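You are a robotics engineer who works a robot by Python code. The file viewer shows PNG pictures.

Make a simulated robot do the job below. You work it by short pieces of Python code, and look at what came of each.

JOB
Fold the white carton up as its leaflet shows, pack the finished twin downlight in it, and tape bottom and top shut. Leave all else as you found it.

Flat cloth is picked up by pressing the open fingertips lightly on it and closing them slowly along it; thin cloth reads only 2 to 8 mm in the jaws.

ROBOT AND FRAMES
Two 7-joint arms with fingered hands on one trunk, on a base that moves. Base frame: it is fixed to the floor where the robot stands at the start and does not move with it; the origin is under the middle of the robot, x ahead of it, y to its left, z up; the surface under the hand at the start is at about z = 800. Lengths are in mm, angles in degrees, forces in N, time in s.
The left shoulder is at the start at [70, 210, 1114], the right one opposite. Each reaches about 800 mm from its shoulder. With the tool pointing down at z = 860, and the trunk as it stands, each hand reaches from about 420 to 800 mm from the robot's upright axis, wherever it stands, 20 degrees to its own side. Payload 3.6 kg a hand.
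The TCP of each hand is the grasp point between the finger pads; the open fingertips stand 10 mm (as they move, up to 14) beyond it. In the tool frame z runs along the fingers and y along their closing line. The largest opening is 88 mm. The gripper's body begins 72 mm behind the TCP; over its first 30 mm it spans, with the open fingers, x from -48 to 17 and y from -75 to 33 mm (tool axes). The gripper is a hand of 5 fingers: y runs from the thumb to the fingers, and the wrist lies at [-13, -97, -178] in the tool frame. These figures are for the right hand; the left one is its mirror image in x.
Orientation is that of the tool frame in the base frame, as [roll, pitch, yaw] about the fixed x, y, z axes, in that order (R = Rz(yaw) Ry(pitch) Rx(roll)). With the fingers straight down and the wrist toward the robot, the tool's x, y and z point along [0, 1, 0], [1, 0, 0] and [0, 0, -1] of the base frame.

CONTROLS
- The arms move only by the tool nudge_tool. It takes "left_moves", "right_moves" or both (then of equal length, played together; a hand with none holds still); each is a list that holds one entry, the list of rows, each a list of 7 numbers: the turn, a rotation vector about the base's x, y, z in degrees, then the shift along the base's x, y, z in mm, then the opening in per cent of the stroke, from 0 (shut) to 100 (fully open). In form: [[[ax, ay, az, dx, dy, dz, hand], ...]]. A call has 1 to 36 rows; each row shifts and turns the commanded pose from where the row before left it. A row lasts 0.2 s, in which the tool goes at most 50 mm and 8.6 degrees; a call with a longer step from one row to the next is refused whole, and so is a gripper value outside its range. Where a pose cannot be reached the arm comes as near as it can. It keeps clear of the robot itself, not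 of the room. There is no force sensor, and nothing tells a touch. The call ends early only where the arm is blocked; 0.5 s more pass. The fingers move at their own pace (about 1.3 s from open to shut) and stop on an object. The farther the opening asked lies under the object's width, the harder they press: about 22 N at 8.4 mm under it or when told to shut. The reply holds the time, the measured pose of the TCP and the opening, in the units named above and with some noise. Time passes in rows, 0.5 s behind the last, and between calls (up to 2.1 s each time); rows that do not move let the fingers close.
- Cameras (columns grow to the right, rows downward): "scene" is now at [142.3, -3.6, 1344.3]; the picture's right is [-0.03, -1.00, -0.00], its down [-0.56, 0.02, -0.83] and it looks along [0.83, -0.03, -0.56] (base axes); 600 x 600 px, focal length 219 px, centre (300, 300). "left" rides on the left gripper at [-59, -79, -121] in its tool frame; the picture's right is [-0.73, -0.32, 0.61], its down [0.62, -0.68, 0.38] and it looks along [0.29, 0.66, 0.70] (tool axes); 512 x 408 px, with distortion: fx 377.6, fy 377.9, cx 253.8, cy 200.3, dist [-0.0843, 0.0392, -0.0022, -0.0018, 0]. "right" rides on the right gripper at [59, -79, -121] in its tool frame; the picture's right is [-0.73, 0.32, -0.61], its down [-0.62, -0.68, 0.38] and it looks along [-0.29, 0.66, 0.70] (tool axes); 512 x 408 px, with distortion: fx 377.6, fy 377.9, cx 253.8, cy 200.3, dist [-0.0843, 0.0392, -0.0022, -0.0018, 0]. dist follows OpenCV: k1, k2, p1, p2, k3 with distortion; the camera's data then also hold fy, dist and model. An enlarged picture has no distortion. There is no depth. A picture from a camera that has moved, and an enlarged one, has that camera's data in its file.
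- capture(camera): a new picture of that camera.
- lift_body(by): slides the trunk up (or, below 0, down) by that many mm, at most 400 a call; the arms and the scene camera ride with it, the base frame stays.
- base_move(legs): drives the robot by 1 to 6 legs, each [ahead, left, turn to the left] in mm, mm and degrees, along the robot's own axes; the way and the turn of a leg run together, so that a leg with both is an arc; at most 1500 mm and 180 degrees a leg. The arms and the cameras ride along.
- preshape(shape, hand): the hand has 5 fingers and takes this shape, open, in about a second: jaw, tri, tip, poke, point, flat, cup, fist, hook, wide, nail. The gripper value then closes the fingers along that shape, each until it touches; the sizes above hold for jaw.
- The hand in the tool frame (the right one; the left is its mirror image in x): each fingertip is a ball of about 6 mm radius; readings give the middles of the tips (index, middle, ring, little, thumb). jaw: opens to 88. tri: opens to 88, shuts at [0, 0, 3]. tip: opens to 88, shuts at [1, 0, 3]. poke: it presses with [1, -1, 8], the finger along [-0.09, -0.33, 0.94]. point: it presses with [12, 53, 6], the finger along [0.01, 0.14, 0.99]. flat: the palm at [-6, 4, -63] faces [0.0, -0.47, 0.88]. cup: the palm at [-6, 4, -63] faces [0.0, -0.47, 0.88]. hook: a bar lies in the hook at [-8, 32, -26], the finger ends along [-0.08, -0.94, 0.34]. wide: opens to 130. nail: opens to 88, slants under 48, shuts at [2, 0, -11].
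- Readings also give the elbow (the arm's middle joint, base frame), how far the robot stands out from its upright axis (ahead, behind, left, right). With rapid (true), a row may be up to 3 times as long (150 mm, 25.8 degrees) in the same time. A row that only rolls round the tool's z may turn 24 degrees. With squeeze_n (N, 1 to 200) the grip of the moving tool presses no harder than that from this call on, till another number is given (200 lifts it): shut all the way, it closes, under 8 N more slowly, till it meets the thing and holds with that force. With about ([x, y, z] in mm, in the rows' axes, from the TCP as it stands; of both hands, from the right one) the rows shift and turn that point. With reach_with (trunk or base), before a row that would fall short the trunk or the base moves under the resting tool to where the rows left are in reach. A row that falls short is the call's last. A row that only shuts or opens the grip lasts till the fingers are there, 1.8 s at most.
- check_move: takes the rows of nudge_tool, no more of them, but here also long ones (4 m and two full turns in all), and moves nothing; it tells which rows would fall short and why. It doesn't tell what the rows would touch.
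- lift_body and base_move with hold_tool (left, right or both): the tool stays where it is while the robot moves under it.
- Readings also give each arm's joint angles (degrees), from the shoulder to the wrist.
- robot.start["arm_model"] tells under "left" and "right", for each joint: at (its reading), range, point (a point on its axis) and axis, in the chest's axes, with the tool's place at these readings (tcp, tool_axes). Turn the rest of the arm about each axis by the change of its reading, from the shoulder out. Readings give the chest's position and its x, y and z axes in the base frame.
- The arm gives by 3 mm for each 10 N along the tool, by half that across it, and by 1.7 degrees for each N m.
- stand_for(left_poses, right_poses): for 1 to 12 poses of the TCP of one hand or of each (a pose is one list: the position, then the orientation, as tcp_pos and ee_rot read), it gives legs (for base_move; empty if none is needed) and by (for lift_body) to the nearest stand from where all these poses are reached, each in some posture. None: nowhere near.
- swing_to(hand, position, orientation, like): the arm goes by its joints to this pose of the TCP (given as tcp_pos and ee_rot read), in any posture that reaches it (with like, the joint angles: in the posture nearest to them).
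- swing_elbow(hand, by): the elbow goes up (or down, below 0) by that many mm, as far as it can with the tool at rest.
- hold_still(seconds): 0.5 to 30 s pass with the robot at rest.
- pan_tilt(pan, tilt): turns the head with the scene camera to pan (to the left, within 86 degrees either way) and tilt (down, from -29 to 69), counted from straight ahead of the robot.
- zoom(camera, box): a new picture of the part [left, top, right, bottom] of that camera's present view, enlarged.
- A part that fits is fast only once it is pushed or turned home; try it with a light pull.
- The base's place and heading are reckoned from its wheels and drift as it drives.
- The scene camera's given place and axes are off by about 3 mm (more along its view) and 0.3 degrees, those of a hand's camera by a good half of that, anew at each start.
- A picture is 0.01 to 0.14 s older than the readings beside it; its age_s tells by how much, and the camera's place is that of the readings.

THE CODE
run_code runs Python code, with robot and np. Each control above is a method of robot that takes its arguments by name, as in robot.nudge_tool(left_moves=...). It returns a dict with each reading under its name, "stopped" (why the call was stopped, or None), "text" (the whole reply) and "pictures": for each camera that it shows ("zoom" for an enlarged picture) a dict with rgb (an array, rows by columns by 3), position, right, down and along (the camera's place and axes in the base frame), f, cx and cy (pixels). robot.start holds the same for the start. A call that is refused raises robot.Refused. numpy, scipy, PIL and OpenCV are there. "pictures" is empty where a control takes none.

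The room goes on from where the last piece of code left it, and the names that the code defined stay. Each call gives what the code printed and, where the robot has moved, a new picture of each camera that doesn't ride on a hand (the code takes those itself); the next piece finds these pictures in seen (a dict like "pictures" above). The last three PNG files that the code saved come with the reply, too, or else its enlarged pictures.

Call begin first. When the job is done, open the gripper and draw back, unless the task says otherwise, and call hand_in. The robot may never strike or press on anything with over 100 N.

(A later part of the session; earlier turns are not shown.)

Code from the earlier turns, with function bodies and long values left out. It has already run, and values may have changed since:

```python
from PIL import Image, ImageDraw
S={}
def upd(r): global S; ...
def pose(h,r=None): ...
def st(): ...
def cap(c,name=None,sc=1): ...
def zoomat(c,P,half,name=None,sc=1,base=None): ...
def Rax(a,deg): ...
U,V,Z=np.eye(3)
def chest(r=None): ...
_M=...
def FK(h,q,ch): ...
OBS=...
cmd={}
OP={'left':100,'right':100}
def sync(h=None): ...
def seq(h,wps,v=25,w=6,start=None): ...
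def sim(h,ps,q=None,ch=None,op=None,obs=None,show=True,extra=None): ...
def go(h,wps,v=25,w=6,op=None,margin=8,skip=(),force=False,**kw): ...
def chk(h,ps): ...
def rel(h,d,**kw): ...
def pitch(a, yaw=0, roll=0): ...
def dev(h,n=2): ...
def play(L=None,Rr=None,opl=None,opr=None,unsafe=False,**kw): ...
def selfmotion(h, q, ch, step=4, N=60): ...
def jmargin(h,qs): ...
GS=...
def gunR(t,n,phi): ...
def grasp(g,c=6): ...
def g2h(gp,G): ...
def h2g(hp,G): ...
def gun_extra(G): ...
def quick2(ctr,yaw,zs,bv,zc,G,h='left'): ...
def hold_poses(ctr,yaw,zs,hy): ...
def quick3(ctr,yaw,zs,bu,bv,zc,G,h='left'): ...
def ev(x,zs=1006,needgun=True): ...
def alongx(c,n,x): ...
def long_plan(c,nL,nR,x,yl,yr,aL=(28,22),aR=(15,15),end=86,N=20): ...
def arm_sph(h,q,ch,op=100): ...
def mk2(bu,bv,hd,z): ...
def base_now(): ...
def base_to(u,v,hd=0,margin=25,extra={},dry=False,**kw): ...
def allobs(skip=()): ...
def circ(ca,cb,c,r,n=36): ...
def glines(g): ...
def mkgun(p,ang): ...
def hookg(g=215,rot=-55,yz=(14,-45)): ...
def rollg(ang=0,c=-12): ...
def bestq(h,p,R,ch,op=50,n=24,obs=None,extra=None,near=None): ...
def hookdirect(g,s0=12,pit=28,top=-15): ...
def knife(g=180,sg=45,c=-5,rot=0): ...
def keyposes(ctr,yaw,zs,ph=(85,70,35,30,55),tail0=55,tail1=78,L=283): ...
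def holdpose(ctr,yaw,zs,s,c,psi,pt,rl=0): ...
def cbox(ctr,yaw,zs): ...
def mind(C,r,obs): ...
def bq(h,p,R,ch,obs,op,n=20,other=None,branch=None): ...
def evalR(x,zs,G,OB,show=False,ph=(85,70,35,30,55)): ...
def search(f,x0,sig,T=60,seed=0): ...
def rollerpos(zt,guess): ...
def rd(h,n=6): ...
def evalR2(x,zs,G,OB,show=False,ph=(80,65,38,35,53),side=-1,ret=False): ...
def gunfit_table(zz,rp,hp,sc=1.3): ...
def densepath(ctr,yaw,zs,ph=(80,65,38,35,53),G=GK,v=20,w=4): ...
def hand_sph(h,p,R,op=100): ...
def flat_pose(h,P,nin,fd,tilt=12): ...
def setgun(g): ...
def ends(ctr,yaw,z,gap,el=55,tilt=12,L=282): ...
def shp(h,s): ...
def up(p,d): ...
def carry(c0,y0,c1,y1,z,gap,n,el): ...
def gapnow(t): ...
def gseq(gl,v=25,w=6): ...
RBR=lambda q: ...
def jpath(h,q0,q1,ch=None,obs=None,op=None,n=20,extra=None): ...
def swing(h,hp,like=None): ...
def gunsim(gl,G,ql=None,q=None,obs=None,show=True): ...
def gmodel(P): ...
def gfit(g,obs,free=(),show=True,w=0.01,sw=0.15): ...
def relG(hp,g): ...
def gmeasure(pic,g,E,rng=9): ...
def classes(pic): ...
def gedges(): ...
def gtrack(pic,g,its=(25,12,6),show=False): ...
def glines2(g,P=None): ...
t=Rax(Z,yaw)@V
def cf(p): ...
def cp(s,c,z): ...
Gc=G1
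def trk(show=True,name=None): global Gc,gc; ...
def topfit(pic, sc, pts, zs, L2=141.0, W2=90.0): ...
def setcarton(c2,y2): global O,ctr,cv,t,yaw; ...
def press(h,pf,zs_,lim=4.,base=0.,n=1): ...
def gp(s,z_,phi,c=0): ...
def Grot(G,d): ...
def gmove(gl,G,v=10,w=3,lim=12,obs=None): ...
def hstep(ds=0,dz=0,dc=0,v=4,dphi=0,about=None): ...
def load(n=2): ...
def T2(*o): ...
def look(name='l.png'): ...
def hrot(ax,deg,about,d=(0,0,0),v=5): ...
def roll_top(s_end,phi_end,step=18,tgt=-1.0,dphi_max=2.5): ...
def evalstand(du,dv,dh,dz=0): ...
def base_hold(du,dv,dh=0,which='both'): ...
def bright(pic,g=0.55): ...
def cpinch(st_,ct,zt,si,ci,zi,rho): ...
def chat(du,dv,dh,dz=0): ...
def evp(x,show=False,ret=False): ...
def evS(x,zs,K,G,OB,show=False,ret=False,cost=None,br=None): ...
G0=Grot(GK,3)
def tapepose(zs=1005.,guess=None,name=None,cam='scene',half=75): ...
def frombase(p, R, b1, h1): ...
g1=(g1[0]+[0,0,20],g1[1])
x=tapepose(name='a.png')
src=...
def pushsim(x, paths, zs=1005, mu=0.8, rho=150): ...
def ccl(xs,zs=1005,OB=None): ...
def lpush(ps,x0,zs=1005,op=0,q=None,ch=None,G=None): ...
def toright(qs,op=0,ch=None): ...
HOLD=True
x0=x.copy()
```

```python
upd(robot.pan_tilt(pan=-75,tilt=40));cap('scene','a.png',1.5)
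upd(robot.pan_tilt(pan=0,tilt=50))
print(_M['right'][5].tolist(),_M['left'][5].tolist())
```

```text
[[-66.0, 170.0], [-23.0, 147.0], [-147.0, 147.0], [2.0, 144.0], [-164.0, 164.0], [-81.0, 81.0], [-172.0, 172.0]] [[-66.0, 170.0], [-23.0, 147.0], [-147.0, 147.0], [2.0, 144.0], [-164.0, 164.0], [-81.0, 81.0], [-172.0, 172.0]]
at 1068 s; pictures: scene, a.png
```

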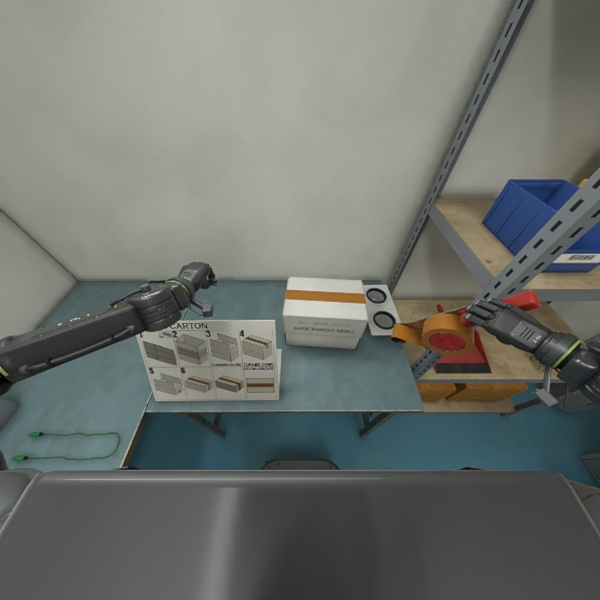

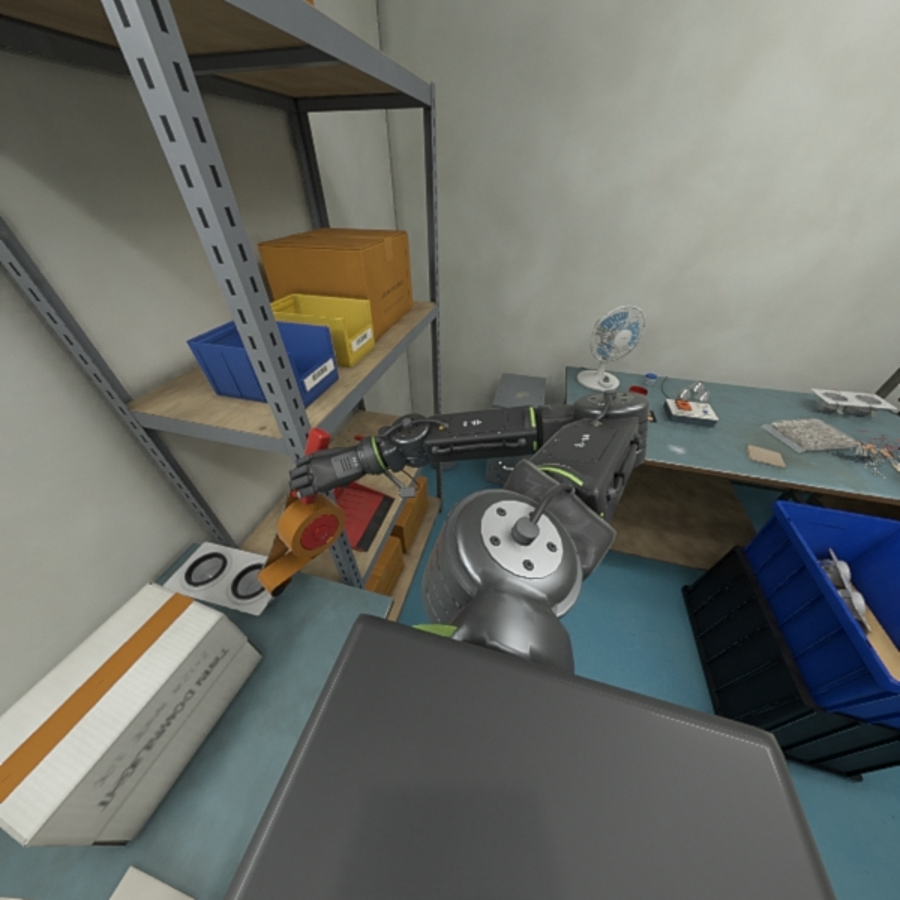

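```python
ch0=chest();b0,h0=base_now()
for P,yw,ph in (((60,-600,950),-60,100),((20,-640,930),-75,100),((40,-620,900),-60,90),((0,-660,950),-90,110)):
    g=(np.array(P,float),gunR(Rax(Z,yw)@V,Z,ph));ps=seq('right',[g2h(g,Gc)],20,4)
    r=gunsim([h2g(p,Gc) for p in ps],Gc,obs=allobs());C,rr_,n=arm_sph('right',r[1][-1],ch0,15);print('   umax',max((C[:,0]+rr_).max(),(g[0]+GS[:,:3]@g[1].T)[:,0].max()+20).round(),'umin',(C[:,0]-rr_).min().round(),'elbow',FK('right',r[1][-1],ch0)[2][3].round())
```

```text
right 16 rows; unreachable [] 0 | clear {'shelf': (42, 'held', 0)} | q [52, 146, -130, 132, 63, 36, -53]
 jm (1, 2) to left (428, 'ua1', 'ua1', 7)
   umax 87.0 umin -317.0 elbow [-249. -529. 1521.]
right 19 rows; unreachable [] 0 | clear {'shelf': (42, 'held', 0)} | q [55, 146, -138, 130, 80, 40, -63]
 jm (1, 2) to left (428, 'ua1', 'ua1', 7)
   umax 44.0 umin -327.0 elbow [-259. -526. 1508.]
right 17 rows; unreachable [] 0 | clear {'shelf': (41, 'held', 0)} | q [65, 146, -132, 132, 78, 17, -76]
 jm (1, 2) to left (429, 'ua1', 'ua1', 10)
   umax 67.0 umin -344.0 elbow [-276. -528. 1471.]
right 21 rows; unreachable [(19, 3, 1), (20, 8, 2)] 2 | clear {'shelf': (43, 'held', 0)} | q [53, 146, -146, 129, 86, 55, -58]
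 jm (1, 2) to left (428, 'ua1', 'ua1', 6)
   umax 20.0 umin -330.0 elbow [-258. -523. 1515.]
at 1068 s; pictures: none, as the robot has not moved
```

```python
for R,d in ((pitch(50,0,0),(95,75)),(pitch(50,-25,0),(95,75)),(pitch(45,-30,-10),(90,85))):
    print(R[:,2].round(2),R[:,1].round(2))
    p0=cp(105,-115,925)
    ps=seq('left',[(np.array([420,-120,1150.]),R),(p0+[-10,-30,100],R),(p0,R),(p0+[15,10,0],R),(p0+[15+d[0],10+d[1],0],R)],12,4)
    lpush(ps,x0)
KS_=[(-153.5,-55,135),(-110,20,148)]
for c_ in ([560,-205,-28],[555,-200,-34]):
    f=lambda y: evS(np.r_[c_,y],1005,KS_,G0,OBS)
    y,fx,n=search(f,[-60,-130,0,1370,-20,20,-30,-50,0],[25,25,6,25,12,6,20,8,8],T=12);print(y.round(1).tolist(),fx,n);evS(np.r_[c_,y],1005,KS_,G0,OBS,True)
```

```text
[ 0.8  0.  -0.6] [0.6 0.  0.8]
 mu 0.5 [ 551.8 -207.8  -18.1] {'i': ([-90.0, 142.0], 928)} (20, 'dl')
 mu 1.0 [ 559.5 -191.2  -23.1] {'i': ([-90.0, 141.0], 928)} (25, 'dl')
left 53 rows; unreachable [] 0 | clear {'leaflet': (-55, 'wrist', 51), 'brace': (-50, 'wrist', 49)} | q [39, 15, -85, 50, -64, -53, 135]
 jm (1, 6) to right (185, 'cam', 'gun', 29)
[ 0.7 -0.3 -0.6] [ 0.6 -0.3  0.8]
 mu 0.5 [ 549.2 -209.4  -18.1] {'r': ([-90.0, 142.0], 929), 'm': ([-90.0, 142.0], 927), 'i': ([-90.0, 142.0], 928)} (19, 'dl')
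 mu 1.0 [ 556.6 -193.6  -23.1] {'r': ([-90.0, 142.0], 929), 'm': ([-90.0, 142.0], 927), 'i': ([-90.0, 142.0], 928)} (25, 'dl')
left 53 rows; unreachable [] 0 | clear {'leaflet': (-57, 'wrist', 49), 'brace': (-50, 'wrist', 46)} | q [45, 21, -95, 44, -96, -41, 171]
 jm (1, 7) to right (255, 'i', 'gun', 29)
[ 0.5 -0.5 -0.7] [ 0.6 -0.3  0.7]
 mu 0.5 [ 541.5 -210.4  -14.6] {'r': ([-90.0, 142.0], 926), 'm': ([-90.0, 142.0], 925), 'i': ([-90.0, 142.0], 928)} (20, 'dl')
 mu 1.0 [ 546.7 -198.5  -18.5] {'r': ([-90.0, 142.0], 926), 'm': ([-90.0, 142.0], 925), 'i': ([-90.0, 142.0], 928)} (25, 'dl')
left 53 rows; unreachable [] 0 | clear {'leaflet': (-57, 'wrist', 46), 'brace': (-36, 'wrist', 42)} | q [29, 8, -13, 36, -54, 40, 65]
 jm (19, 4) to right (254, 'i', 'gun', 30)
[-177.6, -196.8, -2.9, 1349.0, -6.6, 14.9, -16.6, -47.3, 0.5] (np.float64(21.90710651588103), (24.55009994575407, 'hand0-shelf')) 196
0 (88.14970236758586, 'shelf') [10.0, 34.0, -12.0, 89.0, 114.0, -23.0, -109.0]
1 (80.71192118428269, 'shelf') [12.0, 32.0, -14.0, 88.0, -40.0, 22.0, 53.0]
L (82.5, 'j3') [81.0, 11.0, -114.0, 63.0, 32.0, -43.0, 89.0]
[(25, 'hand0-shelf'), (33, 'carton-dl'), (36, 'hand1-shelf'), (36, 'gun0-shelf'), (46, 'gun1-shelf'), (57, 'hc'), (58, 'hc'), (70, 'tilt'), (81, 'R1-shelf'), (82, 'L-j3')]
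[-175.6, -99.5, -14.9, 1339.5, -11.5, 14.6, -26.6, -47.6, -0.3] (np.float64(36.74344391521596), (37.94930338481686, 'carton-dl')) 180
0 (133.19102702591013, 'shelf') [32.0, 47.0, -48.0, 84.0, -2.0, 15.0, 25.0]
1 (127.5, 'j2') [20.0, 28.0, -18.0, 83.0, -47.0, 25.0, 59.0]
L (76.88661039229375, 'other') [84.0, 17.0, -116.0, 71.0, 32.0, -48.0, 96.0]
[(38, 'carton-dl'), (50, 'gun0-dl'), (57, 'hc'), (58, 'hc'), (70, 'tilt'), (71, 'gun1-shelf'), (75, 'hand0-shelf'), (77, 'L-other'), (82, 'hand1-shelf'), (84, 'lh-leaflet')]
at 1068 s; pictures: none, as the robot has not moved
```

```python
ch0=chest();b0,h0=base_now()
_tr=toright
for du,dv,dh,dz in((70,-20,-22,-40),(90,0,-28,-40)):
  ch=chat(du,dv,dh,dz);ql=np.array(S['left_joint angles'],float);st0=FK('left',ql,ch)[:2];print('start',st0[0].round())
  C,r,n=arm_sph('right',S['right_joint angles'],ch,15);hp=FK('right',S['right_joint angles'],ch)[:2];g=h2g(hp,Gc);print(mind(np.vstack([C,g[0]+GS[:,:3]@g[1].T]),np.r_[r,GS[:,3]],OBS),g[0].round())
  for R in (pitch(35,0,0),pitch(30,-5,-8)):
    p0=cp(-200,-55,965)
    ps=seq('left',[(np.array([480,-150,1130.]),R),(p0+[0,0,110],R),(p0,R),(p0+[-75,125,0],R)],12,4,start=st0)
    H=[hand_sph('left',*p,0) for p in ps]
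    for mu in(0.5,1.0):
        xs,used=pushsim(x0,H,1005,mu);print(' mu',mu,xs[-1].round(1),used,ccl(xs[::2]))
    qs,bad,best=sim('left',ps,q=ql,ch=ch,op=0);print(' jm',jmargin('left',qs))
```

```text
start [ 538. -130. 1133.]
(36.329110860642174, 'shelf') [ 270. -580. 1015.]
 mu 0.5 [ 506.1 -151.6  -25.3] {'l': ([-82.0, -142.0], 979)} (25, 'dl')
 mu 1.0 [ 499.2 -150.9  -27.2] {'l': ([-71.0, -142.0], 979)} (25, 'dl')
left 54 rows; unreachable [] 0 | clear {'leaflet': (45, 'fa0', 4), 'brace': (64, 'fa0', 6), 'dl': (62, 'th', 40)} | q [-1, 1, -50, 101, -68, -76, 75]
 jm (1, 6)
 mu 0.5 [ 505.3 -145.8  -25.4] {'pip3': ([-71.0, -142.0], 1002)} (25, 'dl')
 mu 1.0 [ 498.7 -144.9  -27.3] {'pip3': ([-59.0, -142.0], 1002)} (25, 'dl')
left 52 rows; unreachable [] 0 | clear {'leaflet': (61, 'fa0', 5), 'brace': (56, 'fa0', 12), 'dl': (62, 'th', 38)} | q [1, 11, -51, 109, -53, -70, 76]
 jm (1, 6)
start [ 555. -171. 1133.]
(65.22086479834343, 'shelf') [ 242. -590. 1015.]
 mu 0.5 [ 506.1 -151.6  -25.3] {'l': ([-82.0, -142.0], 979)} (25, 'dl')
 mu 1.0 [ 499.2 -150.9  -27.2] {'l': ([-71.0, -142.0], 979)} (25, 'dl')
left 55 rows; unreachable [] 0 | clear {'leaflet': (17, 'fa0', 4), 'brace': (50, 'fa0', 6), 'dl': (62, 'th', 41)} | q [-5, -1, -46, 102, -74, -77, 76]
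 jm (1, 6)
 mu 0.5 [ 505.3 -145.8  -25.4] {'pip3': ([-71.0, -142.0], 1002)} (25, 'dl')
 mu 1.0 [ 498.7 -144.9  -27.3] {'pip3': ([-59.0, -142.0], 1002)} (25, 'dl')
left 53 rows; unreachable [] 0 | clear {'leaflet': (40, 'fa0', 5), 'brace': (53, 'fa0', 10), 'dl': (62, 'th', 39)} | q [-6, 6, -45, 110, -60, -69, 75]
 jm (1, 6)
at 1068 s; pictures: none, as the robot has not moved
```

```python
upd(robot.base_move(legs=[[0,0,-20.]]));sync();st()
base_to(-62,-135,-20,extra={'right':gun_extra(Gc)})
upd(robot.pan_tilt(pan=12,tilt=50))
x0=tapepose(name='a.png');setcarton(x0[:2],x0[2]);trk()
for R in (pitch(25,0,0),pitch(20,-5,-3),pitch(25,-10,0)):
    p0=cp(-200,-60,968)
    ps=seq('left',[(np.array([500,-200,1130.]),R),(p0+[0,0,100],R),(p0,R),(p0+[-75,125,0],R)],12,4)
    lpush(ps,x0)
```

```text
left T [ 471.3  -91.  1171.5] y [0.78, -0.38, 0.49] z [0.45, -0.21, -0.87] open 0.3 jaw q [53, 69, -70, 126, 8, -51, 76] elb [ 221.1  270.3 1311.9]
right T [ 132.4 -628.1 1197. ] y [0.61, 0.67, 0.42] z [0.73, -0.29, -0.62] open 10.7 jaw q [104, 119, -121, 125, -27, 20, 52] elb [-331.4 -575.3 1338.6]
base T [-117.6 -129.9] -20.1 chest z 1385.4 t 1069.5
base clear {('right', 'shelf'): (34, 'held')}
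left T [ 523.6  -95.2 1171. ] y [0.78, -0.38, 0.49] z [0.45, -0.21, -0.87] open 0.3 jaw q [53, 69, -70, 126, 8, -51, 76] elb [ 274.3  262.4 1311.3]
right T [ 184.7 -633.8 1197.1] y [0.61, 0.67, 0.42] z [0.73, -0.29, -0.62] open 10.7 jaw q [104, 119, -121, 125, -27, 20, 52] elb [-274.4 -576.9 1339.9]
base T [ -63.8 -137.3] -19.5 chest z 1384.9 t 1071.5
tape pose [ 517.7 -216.9   -4.2] fill 0.92 s [-140.8  140.9] c [-22.5  22.5]
turn [-3.4 -3.3  5.3] pinch [-2.8  2.8  3.1] | roller [-354.  -218.9 1055.2] phi 113.8 axis t,z [-37.9  -0.6] | [34, 8, 0, 10, 16, 0.22] 10.7 [13, 13, 11, 11, -16]
 mu 0.5 [ 506.9 -152.2  -25.3] {'l': ([-84.0, -142.0], 982)} (26, 'dl')
 mu 1.0 [ 499.8 -151.5  -27.2] {'l': ([-73.0, -142.0], 982)} (26, 'dl')
left 52 rows; unreachable [(45, 2, 2), (46, 4, 3), (47, 5, 4)] 7 | clear {'dl': (66, 'th', 38)} | q [88, -13, -146, 94, 43, -80, 154]
 jm (1, 2) to right (47, 'cam', 'gun', 37)
 mu 0.5 [ 506.5 -148.8  -25.3] {'l': ([-73.0, -142.0], 980), 'pip3': ([-71.0, -142.0], 1007)} (26, 'dl')
 mu 1.0 [ 499.6 -147.8  -27.2] {'l': ([-67.0, -142.0], 980), 'pip3': ([-59.0, -142.0], 1007)} (26, 'dl')
left 52 rows; unreachable [(50, 3, 2), (51, 4, 3)] 2 | clear {'dl': (66, 'th', 38)} | q [88, -9, -146, 99, 34, -80, 156]
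 jm (1, 3) to right (63, 'cam', 'gun', 38)
 mu 0.5 [ 506.5 -149.2  -25.2] {'l': ([-77.0, -142.0], 982)} (26, 'dl')
 mu 1.0 [ 499.8 -148.5  -27. ] {'l': ([-66.0, -142.0], 982)} (26, 'dl')
left 52 rows; unreachable [(47, 3, 2), (48, 5, 3), (49, 7, 4)] 5 | clear {'dl': (66, 'th', 38)} | q [87, -8, -146, 98, 30, -80, 151]
 jm (1, 3) to right (63, 'cam', 'gun', 37)
at 1073 s; pictures: scene, a.png
```

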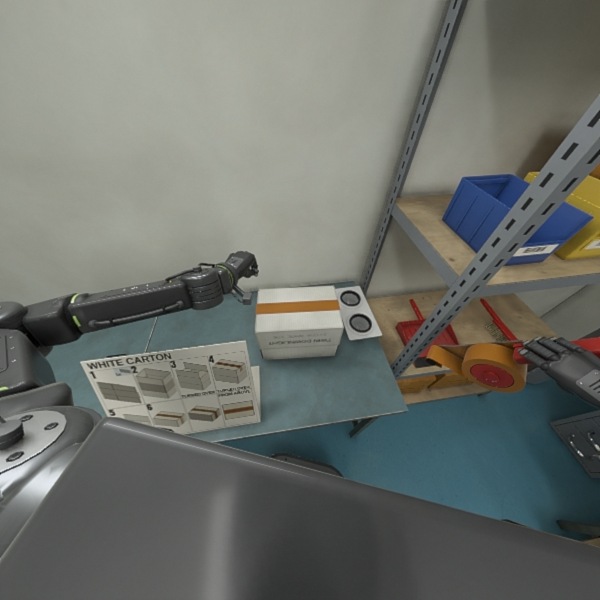

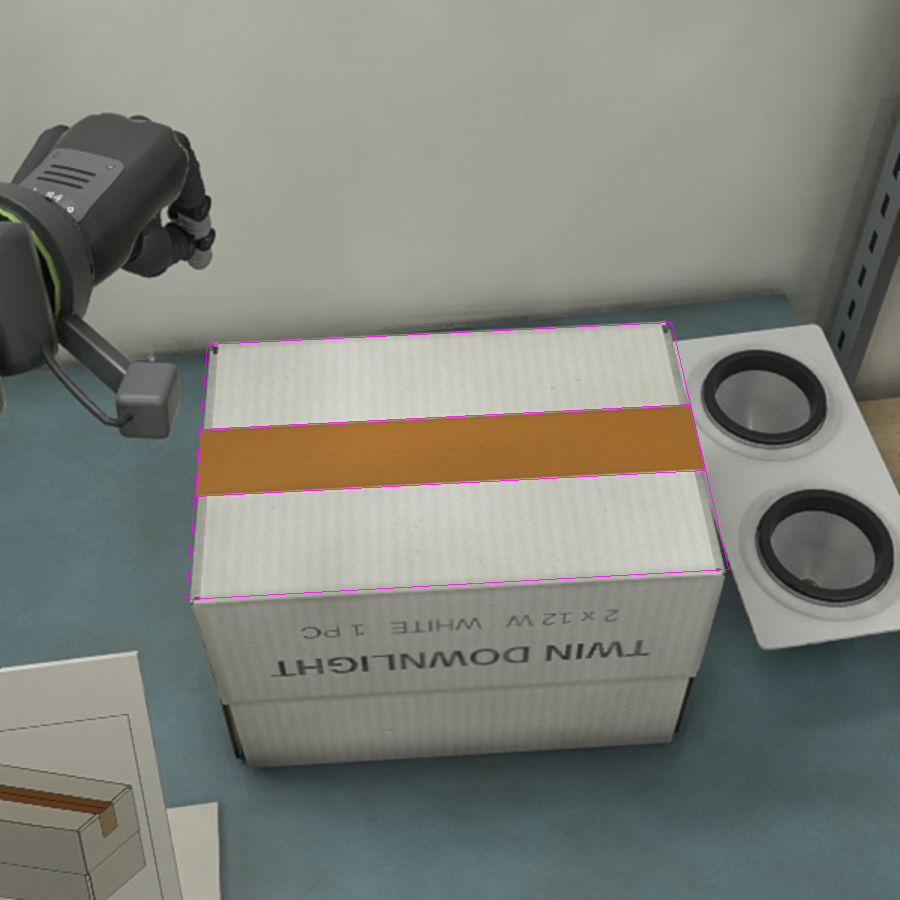

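```python
R=pitch(16,-8,0);R2=pitch(16,-22,0);p0=cp(-203,-55,968)
A=seq('left',[(np.array([500,-200,1130.]),R),(p0+[0,0,100],R),(p0,R)],16,4);B=seq('left',[(p0+[-70,125,0],R2)],6,3,start=A[-1])
lpush(A+B,x0);print(chk('left',A+B)[:200])
play(A);st()
cap('left','b.png',1.4)
play(B[:12]);x1=tapepose(name='a.png',guess=[512,-190,-12])
```

```text
mu 0.5 [ 509.3 -145.7  -23.5] {'l': ([-63.0, -142.0], 982)} (26, 'dl')
 mu 1.0 [ 507.8 -145.5  -24. ] {'l': ([-60.0, -142.0], 982)} (26, 'dl')
left 54 rows; unreachable [] 0 | clear {'dl': (66, 'th', 30)} | q [77, 10, -131, 102, 11, -78, 128]
 jm (1, 6) to right (65, 'cam', 'gun', 29)
every row is in reach
left fingertips at the last pose, as now bent (base frame): [[419.0, -225.0, 966.0], [428.0, -215.0, 966.0], [432.0, -200.0, 969.0], [433.0, -186.0, 979.0], [431.0, -224.0, 972.0
 off left [ 2.2 -1.2 -0.1] [-0.2  0.   0.3]
left T [ 450.3 -416.6  967.9] y [0.95, -0.13, 0.28] z [0.27, -0.04, -0.96] open 0.3 jaw q [56, -8, -96, 54, 6, -72, 101] elb [ 281.9 -107.4 1222.9]
right T [ 186.5 -635.1 1196.4] y [0.61, 0.67, 0.42] z [0.73, -0.29, -0.62] open 11.0 jaw q [106, 119, -124, 125, -26, 20, 50] elb [-273.8 -577.1 1341.9]
base T [ -63.7 -137.3] -19.5 chest z 1392.5 t 1079.1
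 off left [ 3.5 -0.8  0.4] [-0. -0.  0.]
tape pose [ 513.2 -181.7  -11.1] fill 0.92 s [-141.1  141.1] c [-22.5  22.5]
at 1082 s; pictures: scene, b.png, a.png
```

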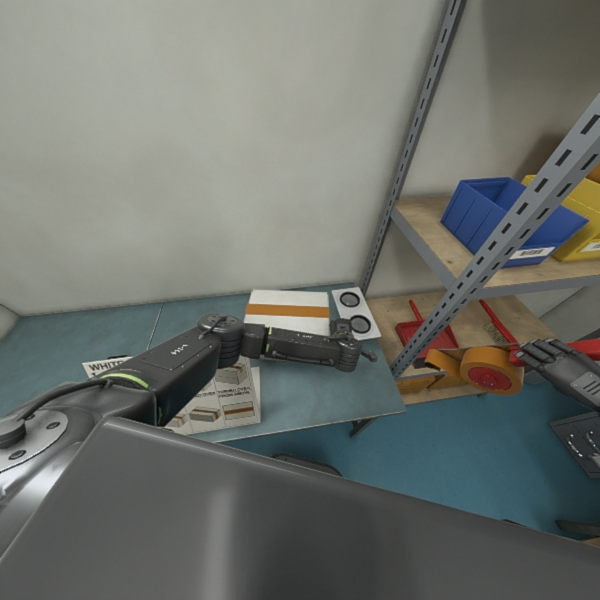

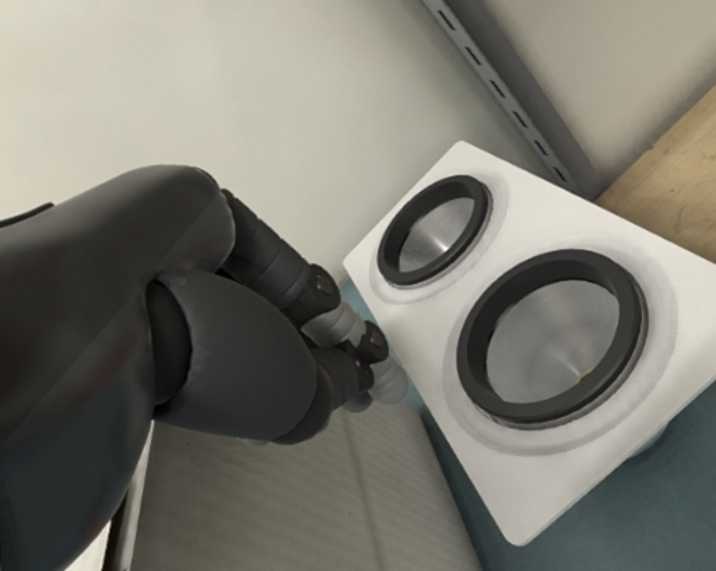

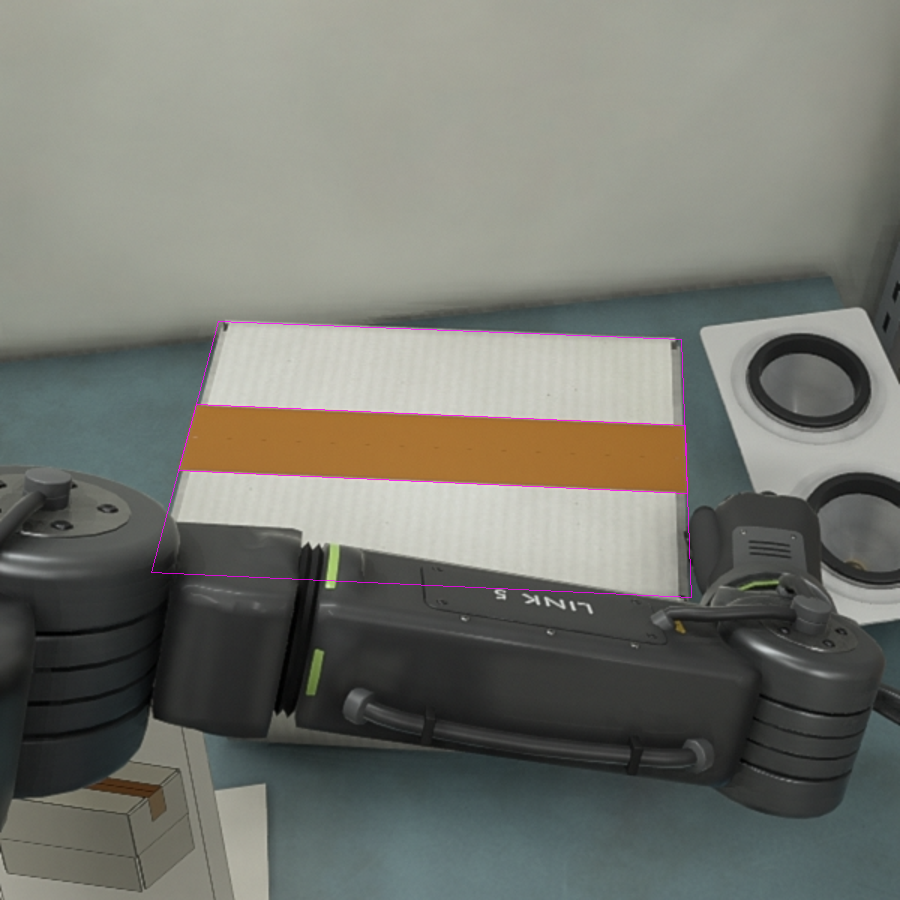

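```python
B2=seq('left',[(cmd['left'][0]+[-55,52,0],pitch(14,-26,0))],6,3);lpush([cmd['left']]+B2,x1)
play(B2);x1=tapepose(name='a.png',guess=[503,-150,-26]);st()
```

```text
mu 0.5 [ 508.3 -157.8  -19.2] {'l': ([-89.0, -142.0], 982)} (53, 'dl')
 mu 1.0 [ 500.1 -158.   -21.3] {'l': ([-76.0, -142.0], 982)} (53, 'dl')
left 14 rows; unreachable [] 0 | clear {'leaflet': (59, 'fa1', 6)} | q [51, 21, -100, 102, -4, -77, 97]
 jm (3, 6) to right (126, 'cam', 'gun', 0)
tape pose [ 503.1 -155.1  -19.7] fill 0.92 s [-141.1  141.2] c [-22.5  22.5]
left T [ 359.7 -301.8  968.6] y [0.87, -0.43, 0.24] z [0.22, -0.1, -0.97] open 0.3 jaw q [51, 21, -100, 103, -5, -77, 96] elb [ 314.5   43.6 1202.3]
right T [ 186.4 -634.9 1196.5] y [0.61, 0.67, 0.42] z [0.73, -0.29, -0.62] open 10.7 jaw q [106, 119, -124, 124, -26, 20, 50] elb [-273.8 -577.1 1341.9]
base T [ -63.7 -137.3] -19.5 chest z 1393.3 t 1085.0
at 1085 s; pictures: scene, a.png
```

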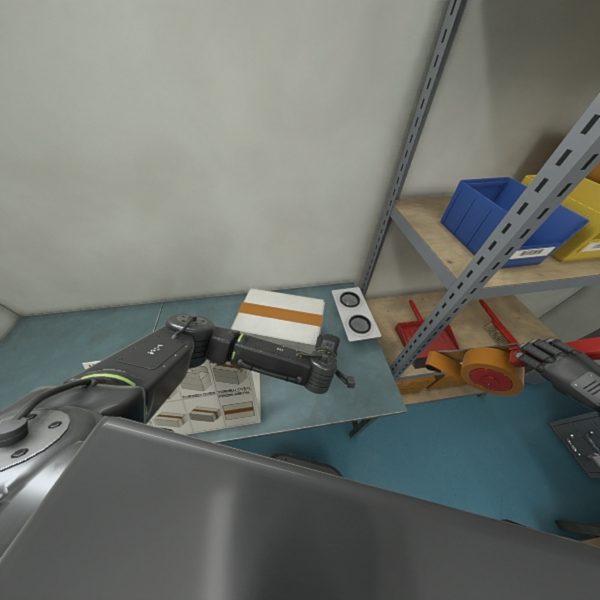

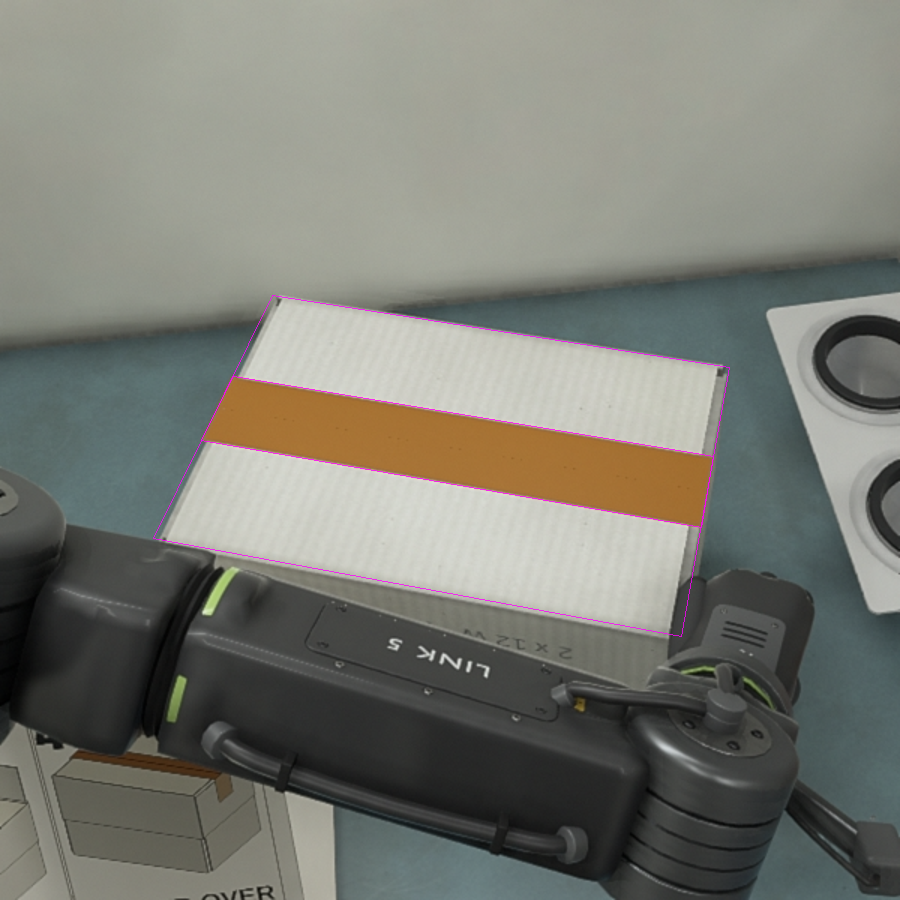

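```python
setcarton(x1[:2],x1[2])
go('left',[(cmd['left'][0]-15*t,None),(cmd['left'][0]-15*t+[30,0,110],None)],v=15)
x1=tapepose();setcarton(x1[:2],x1[2])
f=lambda y: evS(np.r_[x1,y],1005,KS_,G0,OBS,cost=lambda x:0.02*np.hypot(x[3]+64,x[4]+137)+0.2*abs(x[5]+19))
y,fx,n=search(f,[-120,-150,-10,1370,-20,15,-30,-50,0],[25,25,6,20,12,6,20,8,8],T=20);print(y.round(1).tolist(),fx,n);evS(np.r_[x1,y],1005,KS_,G0,OBS,True)
```

```text
tape pose [ 491.3 -254.6  -98.7] fill 0.00 s [-8.9 -0.5] c [-2.5  2.7]
[-120.0, -150.0, -10.0, 1370.0, -20.0, 15.0, -30.0, -50.0, 0.0] (-120, (-99, 'R0-none')) 1173
0 (-99, 'none') False
at 1087 s; pictures: scene, 1605_zoom.png
```

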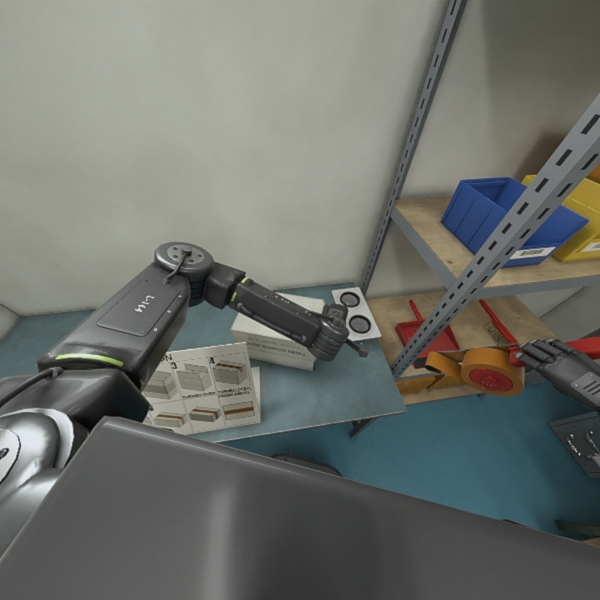

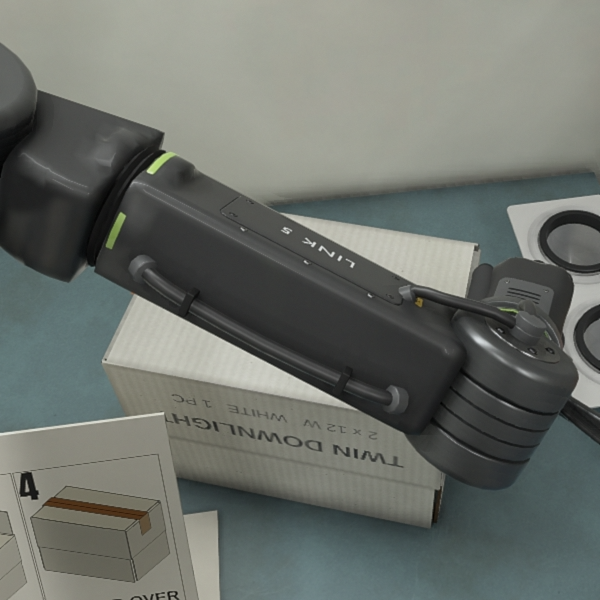

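```python
setcarton([503.1,-155.1],-19.7)
go('left',[(np.array([450,-150,1130.]),pitch(20,-25,0)),(np.array([500,-20,1150.]),pitch(25,-25,0))],v=25);st()
x1=tapepose(name='a.png')
assert abs(x1[2]+19.7)<5
setcarton(x1[:2],x1[2])
y,fx,n=search(f,[-120,-150,-10,1370,-20,15,-30,-50,0],[25,25,6,20,12,6,20,8,8],T=20);print(y.round(1).tolist(),fx,n);evS(np.r_[x1,y],1005,KS_,G0,OBS,True)
```

```text
off left [ 2.3 -1.  -0.8] [-0.2  0.1 -0.2]
left T [ 502.3  -21.  1149.2] y [0.82, -0.38, 0.42] z [0.38, -0.18, -0.91] open 0.3 jaw q [92, 82, -120, 128, 0, -40, 92] elb [ 238.8  301.6 1386.8]
right T [ 187.1 -633.8 1196.7] y [0.61, 0.67, 0.42] z [0.73, -0.28, -0.62] open 11.9 jaw q [108, 119, -126, 124, -26, 20, 49] elb [-273.5 -576.2 1345.2]
base T [ -63.7 -137.3] -19.5 chest z 1398.7 t 1091.6
tape pose [ 503.2 -155.1  -19.7] fill 0.92 s [-141.2  141.2] c [-22.5  22.5]
[-64.3, -136.6, -19.1, 1324.6, -42.1, 3.6, -27.4, -46.9, -0.8] (np.float64(36.40694292167424), (41.46905089379723, 'hand0-shelf')) 401
0 (91.21947380031648, 'shelf') [9.0, 31.0, -12.0, 99.0, 109.0, -43.0, -104.0]
1 (88.6259564438869, 'shelf') [9.0, 29.0, -14.0, 100.0, 122.0, -38.0, -108.0]
L (65.92938534801735, 'other') [67.0, 54.0, -90.0, 117.0, 37.0, -52.0, 56.0]
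[(41, 'hand0-shelf'), (44, 'hand1-shelf'), (47, 'gun0-dl'), (57, 'hc'), (58, 'hc'), (59, 'tilt'), (61, 'lh-leaflet'), (66, 'L-other'), (72, 'carton-leafback'), (75, 'gun1-shelf')]
at 1092 s; pictures: scene, a.png
```

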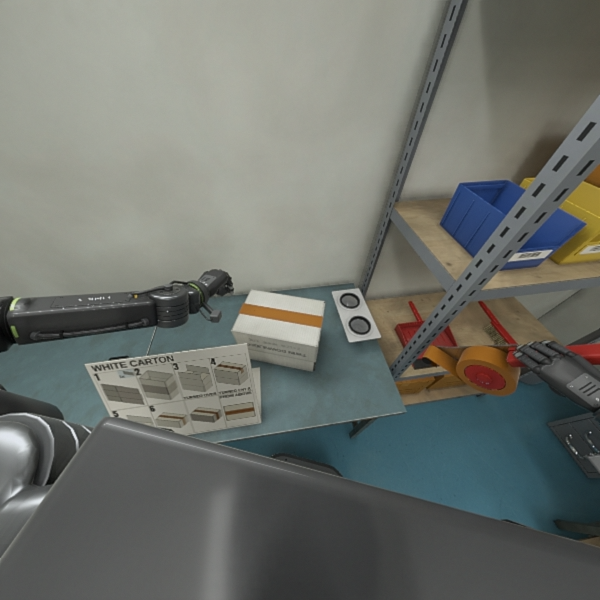

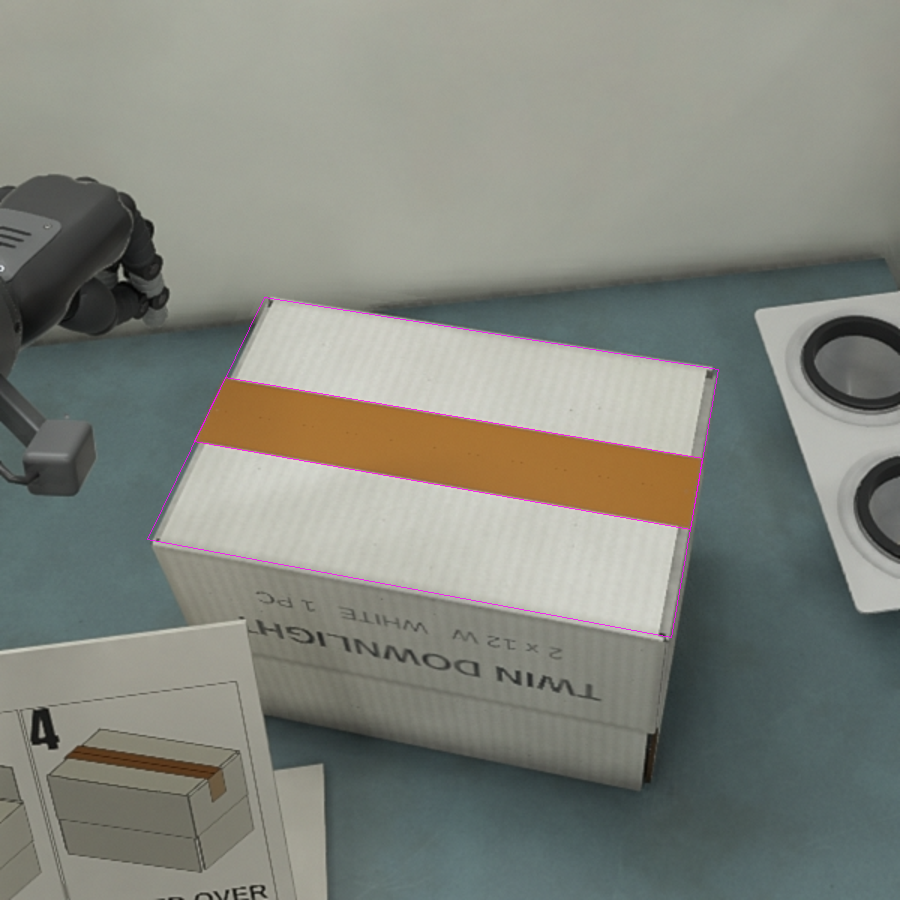

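```python
Rh=pitch(16,-36,-3)
go('left',[(cp(-15,-66,1080),Rh),(cp(-15,-66,1024),Rh)],v=20);d_=dev('left');print(d_)
press('left',lambda z_:(cp(-15,-66,z_),Rh),[1018,1015,1013,1011,1009,1007,1005],lim=3.6,base=d_[0][2],n=2)
trk()
gl=[(np.array([270,-430,1030.]),gunR(Rax(Z,-32)@V,Z,130)),gp(-215,975,135),gp(-185,950,135)]
ps=seq('right',[g2h(g,Gc) for g in gl],20,4)
r=gunsim([h2g(p,Gc) for p in ps],Gc,obs=allobs());print(np.round(r[1][::4]).astype(int));print(chk('right',ps)[:200])
```

```text
off left [ 1.8 -1.2  2.2] [-0.2  0.2  0.2]
(array([ 1.8, -0.9,  2.2]), array([-0.2,  0.1,  0.2]))
1018 [ 0.6 -1.7  1.4] [1017.5, 1017.5, 1019.3, 1028.1, 1023.5] 
1015 [ 1.9 -0.8  0.5] [1013.6, 1013.6, 1015.3, 1024.1, 1019.6] 
1013 [ 0.9 -2.6  0.5] [1011.6, 1011.6, 1013.3, 1022.1, 1017.6] 
1011 [ 1.4 -1.3  1.7] [1010.8, 1010.8, 1012.6, 1021.4, 1016.8] 
1009 [-0.  -1.1  3.4] [1010.4, 1011.5, 1012.3, 1021.1, 1016.5] 
1007 [-0.4 -2.8  4.6] [1009.2, 1010.6, 1011.5, 1020.3, 1015.0] 
1005 [-0.6 -2.8  6.3] [1008.9, 1010.4, 1011.3, 1020.1, 1014.7] 
turn [-4.2 -5.   3.3] pinch [-5.1  4.7  1.3] | roller [-456.2  -89.5 1047.7] phi 116.5 axis t,z [-24.9  -2.4] | [33, 8, 0, 10, 15, 0.2] 11.1 [12, 12, 12, 12, -18]
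right 18 rows; unreachable [] 0 | clear {'shelf': (-7, 'held', 13), 'dl': (41, 'held', 17), 'cADb': (58, 'held', 17), 'cDC': (32, 'held', 17), 'cDCb': (52, 'held', 17), 'cDCt': (60, 'held', 17), 'cBCb': (56, 'held', 17)} | q [78, 47, -136, 85, 69, 57, -28]
 jm (1, 3) to left (161, 'gun', 'i', 17)
[[ 111  120 -130  124  -24   23   46]
 [ 109  110 -146  122   17   33    0]
 [  97   82 -146  112   53   44  -28]
 [  88   64 -142   99   63   53  -28]
 [  80   50 -137   86   67   57  -26]]
every row is in reach
right fingertips at the last pose, as now bent (base frame): [[462.0, -382.0, 1061.0], [470.0, -391.0, 1070.0], [474.0, -401.0, 1079.0], [474.0, -411.0, 1092.0], [463.0, -407.0,
at 1107 s; pictures: scene
```

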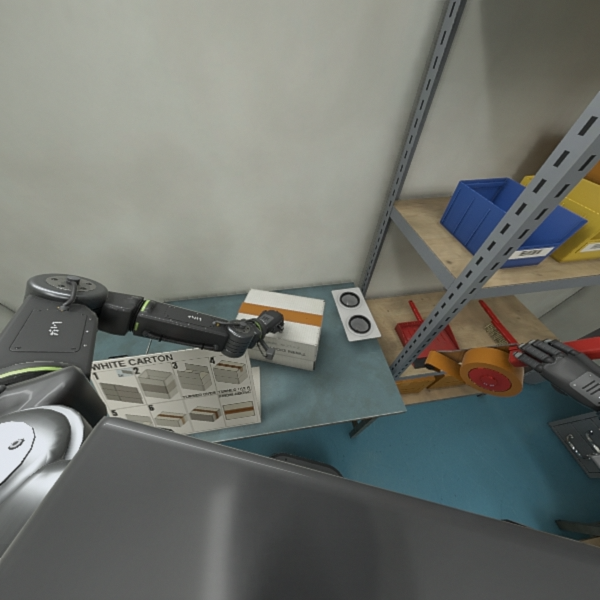

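```python
rel('left',[0,0,1.5],v=3)
gl=[(np.array([280,-400,1020.]),gunR(Rax(Z,-32)@V,Z,120)),gp(-190,990,120,-40),gp(-178,975,128)]
gmove(gl,Gc,v=18,w=3,obs=allobs());trk();st()
gmove([gp(-172,956,138)],Gc,v=8,w=2,obs=allobs(),lim=8);trk(name='c.png')
zoomat('scene',cp(-170,0,970),45,'a.png',1.5)
```

```text
off left [-0.8 -2.7  5. ] [ 0.1 -0.2  0. ]
 q [79, 56, -123, 98, 64, 36, -31] to left (147, 'gun', 'i', 17) {'shelf': (38, 'flange', 19), 'cADb': (38, 'held', 19), 'cDC': (25, 'held', 19), 'cDCb': (31, 'held', 19), 'cBCb': (35, 'held', 19)}
turn [-3.9 -6.4  1.9] pinch [-6.2  1.4  3.8] | roller [-178.1    0.4  972.2] phi 126.5 axis t,z [ 0.8 -1. ] | [32, 8, 0, 11, 13, 0.23] 11.2 [12, 12, 11, 12, -18]
left T [ 435.2 -149.2 1011.6] y [0.78, -0.56, 0.28] z [0.19, -0.21, -0.96] open 0.3 jaw q [73, 54, -119, 117, -10, -46, 104] elb [ 328.5  196.  1318.8]
right T [ 393.9 -450.8 1101.5] y [0.21, 0.8, 0.56] z [0.84, 0.14, -0.52] open 11.2 jaw q [79, 56, -123, 98, 64, 36, -31] elb [  27.  -641.7 1345.7]
base T [ -63.7 -137.3] -19.5 chest z 1393.8 t 1112.8
 q [67, 50, -122, 83, 62, 56, -26] to left (147, 'gun', 'i', 2) {'shelf': (29, 'held', 6), 'dl': (39, 'held', 6), 'cADb': (39, 'held', 0), 'cDC': (19, 'held', 5), 'cDCb': (33, 'held', 0), 'cBCb': (37, 'held', 0)}
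turn [-3.  -7.1  0.3] pinch [-4.5  2.6  2.5] | roller [-175.9   -2.8  950.7] phi 136.2 axis t,z [1.  0.3] | [32, 8, 0, 11, 13, 0.17] 11.2 [12, 12, 12, 13, -17]
at 1115 s; pictures: scene, c.png, a.png
```

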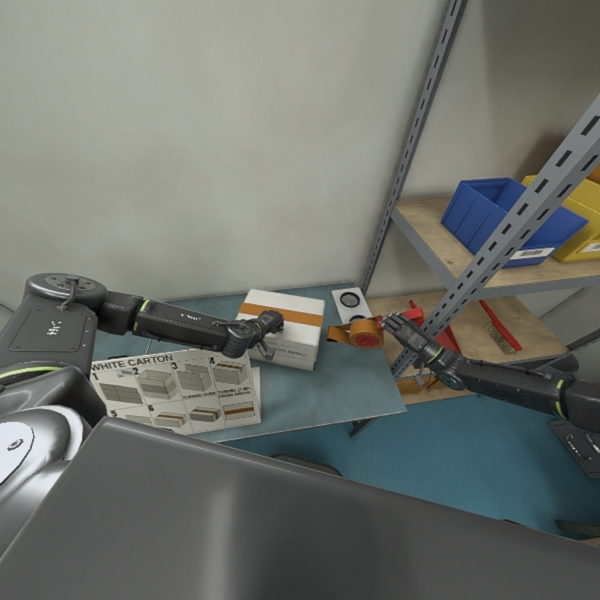

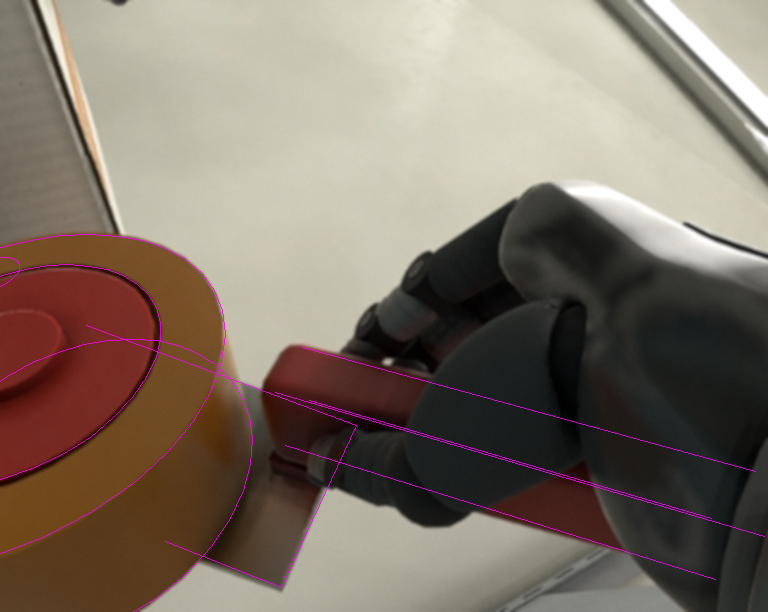

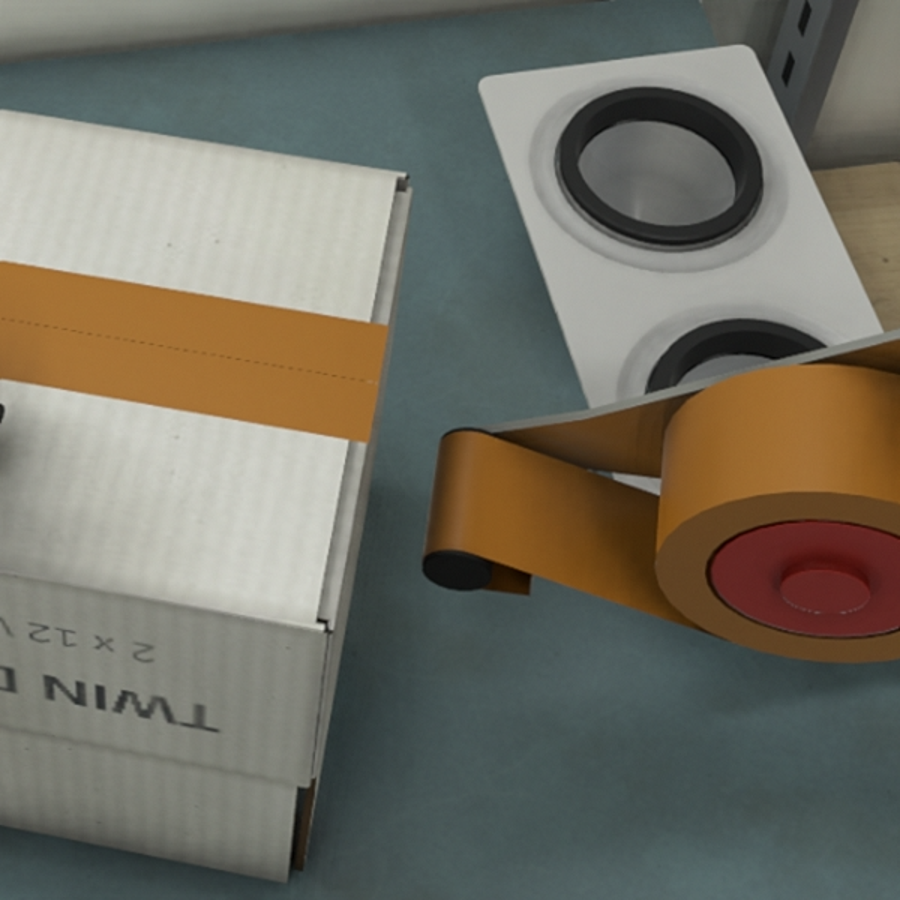

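```python
d0=dev('right',3);print(d0)
hstep(18,0,2);trk();print(load())
ims=[]
for k in range(3):
    hstep(4);trk();print(load());ims.append(zoomat('scene',cp(-155,0,965),22))
Image.fromarray(np.hstack([i['rgb'] for i in ims])).save('a.png')
```

```text
(array([ 1. ,  0.7, -0.7]), array([-0.1,  0. , -0. ]))
 off right [ 3.3 -1.3 -0.3] [-0.2  0.1 -0.1]
turn [-3.2 -7.2  0.3] pinch [-6.2  3.1 -0.2] | roller [-158.4   -0.7  948.9] phi 136.1 axis t,z [ 0.8 -0.1] | [32, 8, 0, 11, 13, 0.18] 11.1 [12, 12, 12, 13, -16]
('dp', [-1.0, 2.9, 0.5], 'M -0.04')
 off right [ 3.  -0.8 -0.6] [-0.1  0.1  0.1]
turn [-3.5 -7.1  0.1] pinch [-5.9  4.   1.3] | roller [-155.1   -0.   948.1] phi 136.0 axis t,z [ 0.8 -0.4] | [32, 8, 0, 11, 13, 0.17] 11.1 [12, 12, 12, 13, -16]
('dp', [-0.6, 2.2, 0.1], 'M -0.04')
turn [-3.5 -6.8 -0.5] pinch [-5.3  3.8  2.3] | roller [-154.2    0.5  946.2] phi 135.3 axis t,z [ 0.4 -0.1] | [31, 8, 0, 11, 13, 0.21] 11.1 [11, 12, 12, 13, -16]
('dp', [-1.7, 0.1, -0.9], 'M -0.19')
turn [-2.7 -6.7 -1.9] pinch [-6.6  4.5  2.1] | roller [-151.     1.7  941.8] phi 133.7 axis t,z [0.8 0.5] | [31, 8, 0, 11, 12, 0.22] 11.1 [11, 12, 12, 13, -16]
('dp', [-0.3, 1.6, 0.3], 'M -0.23')
at 1124 s; pictures: scene, a.png
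```

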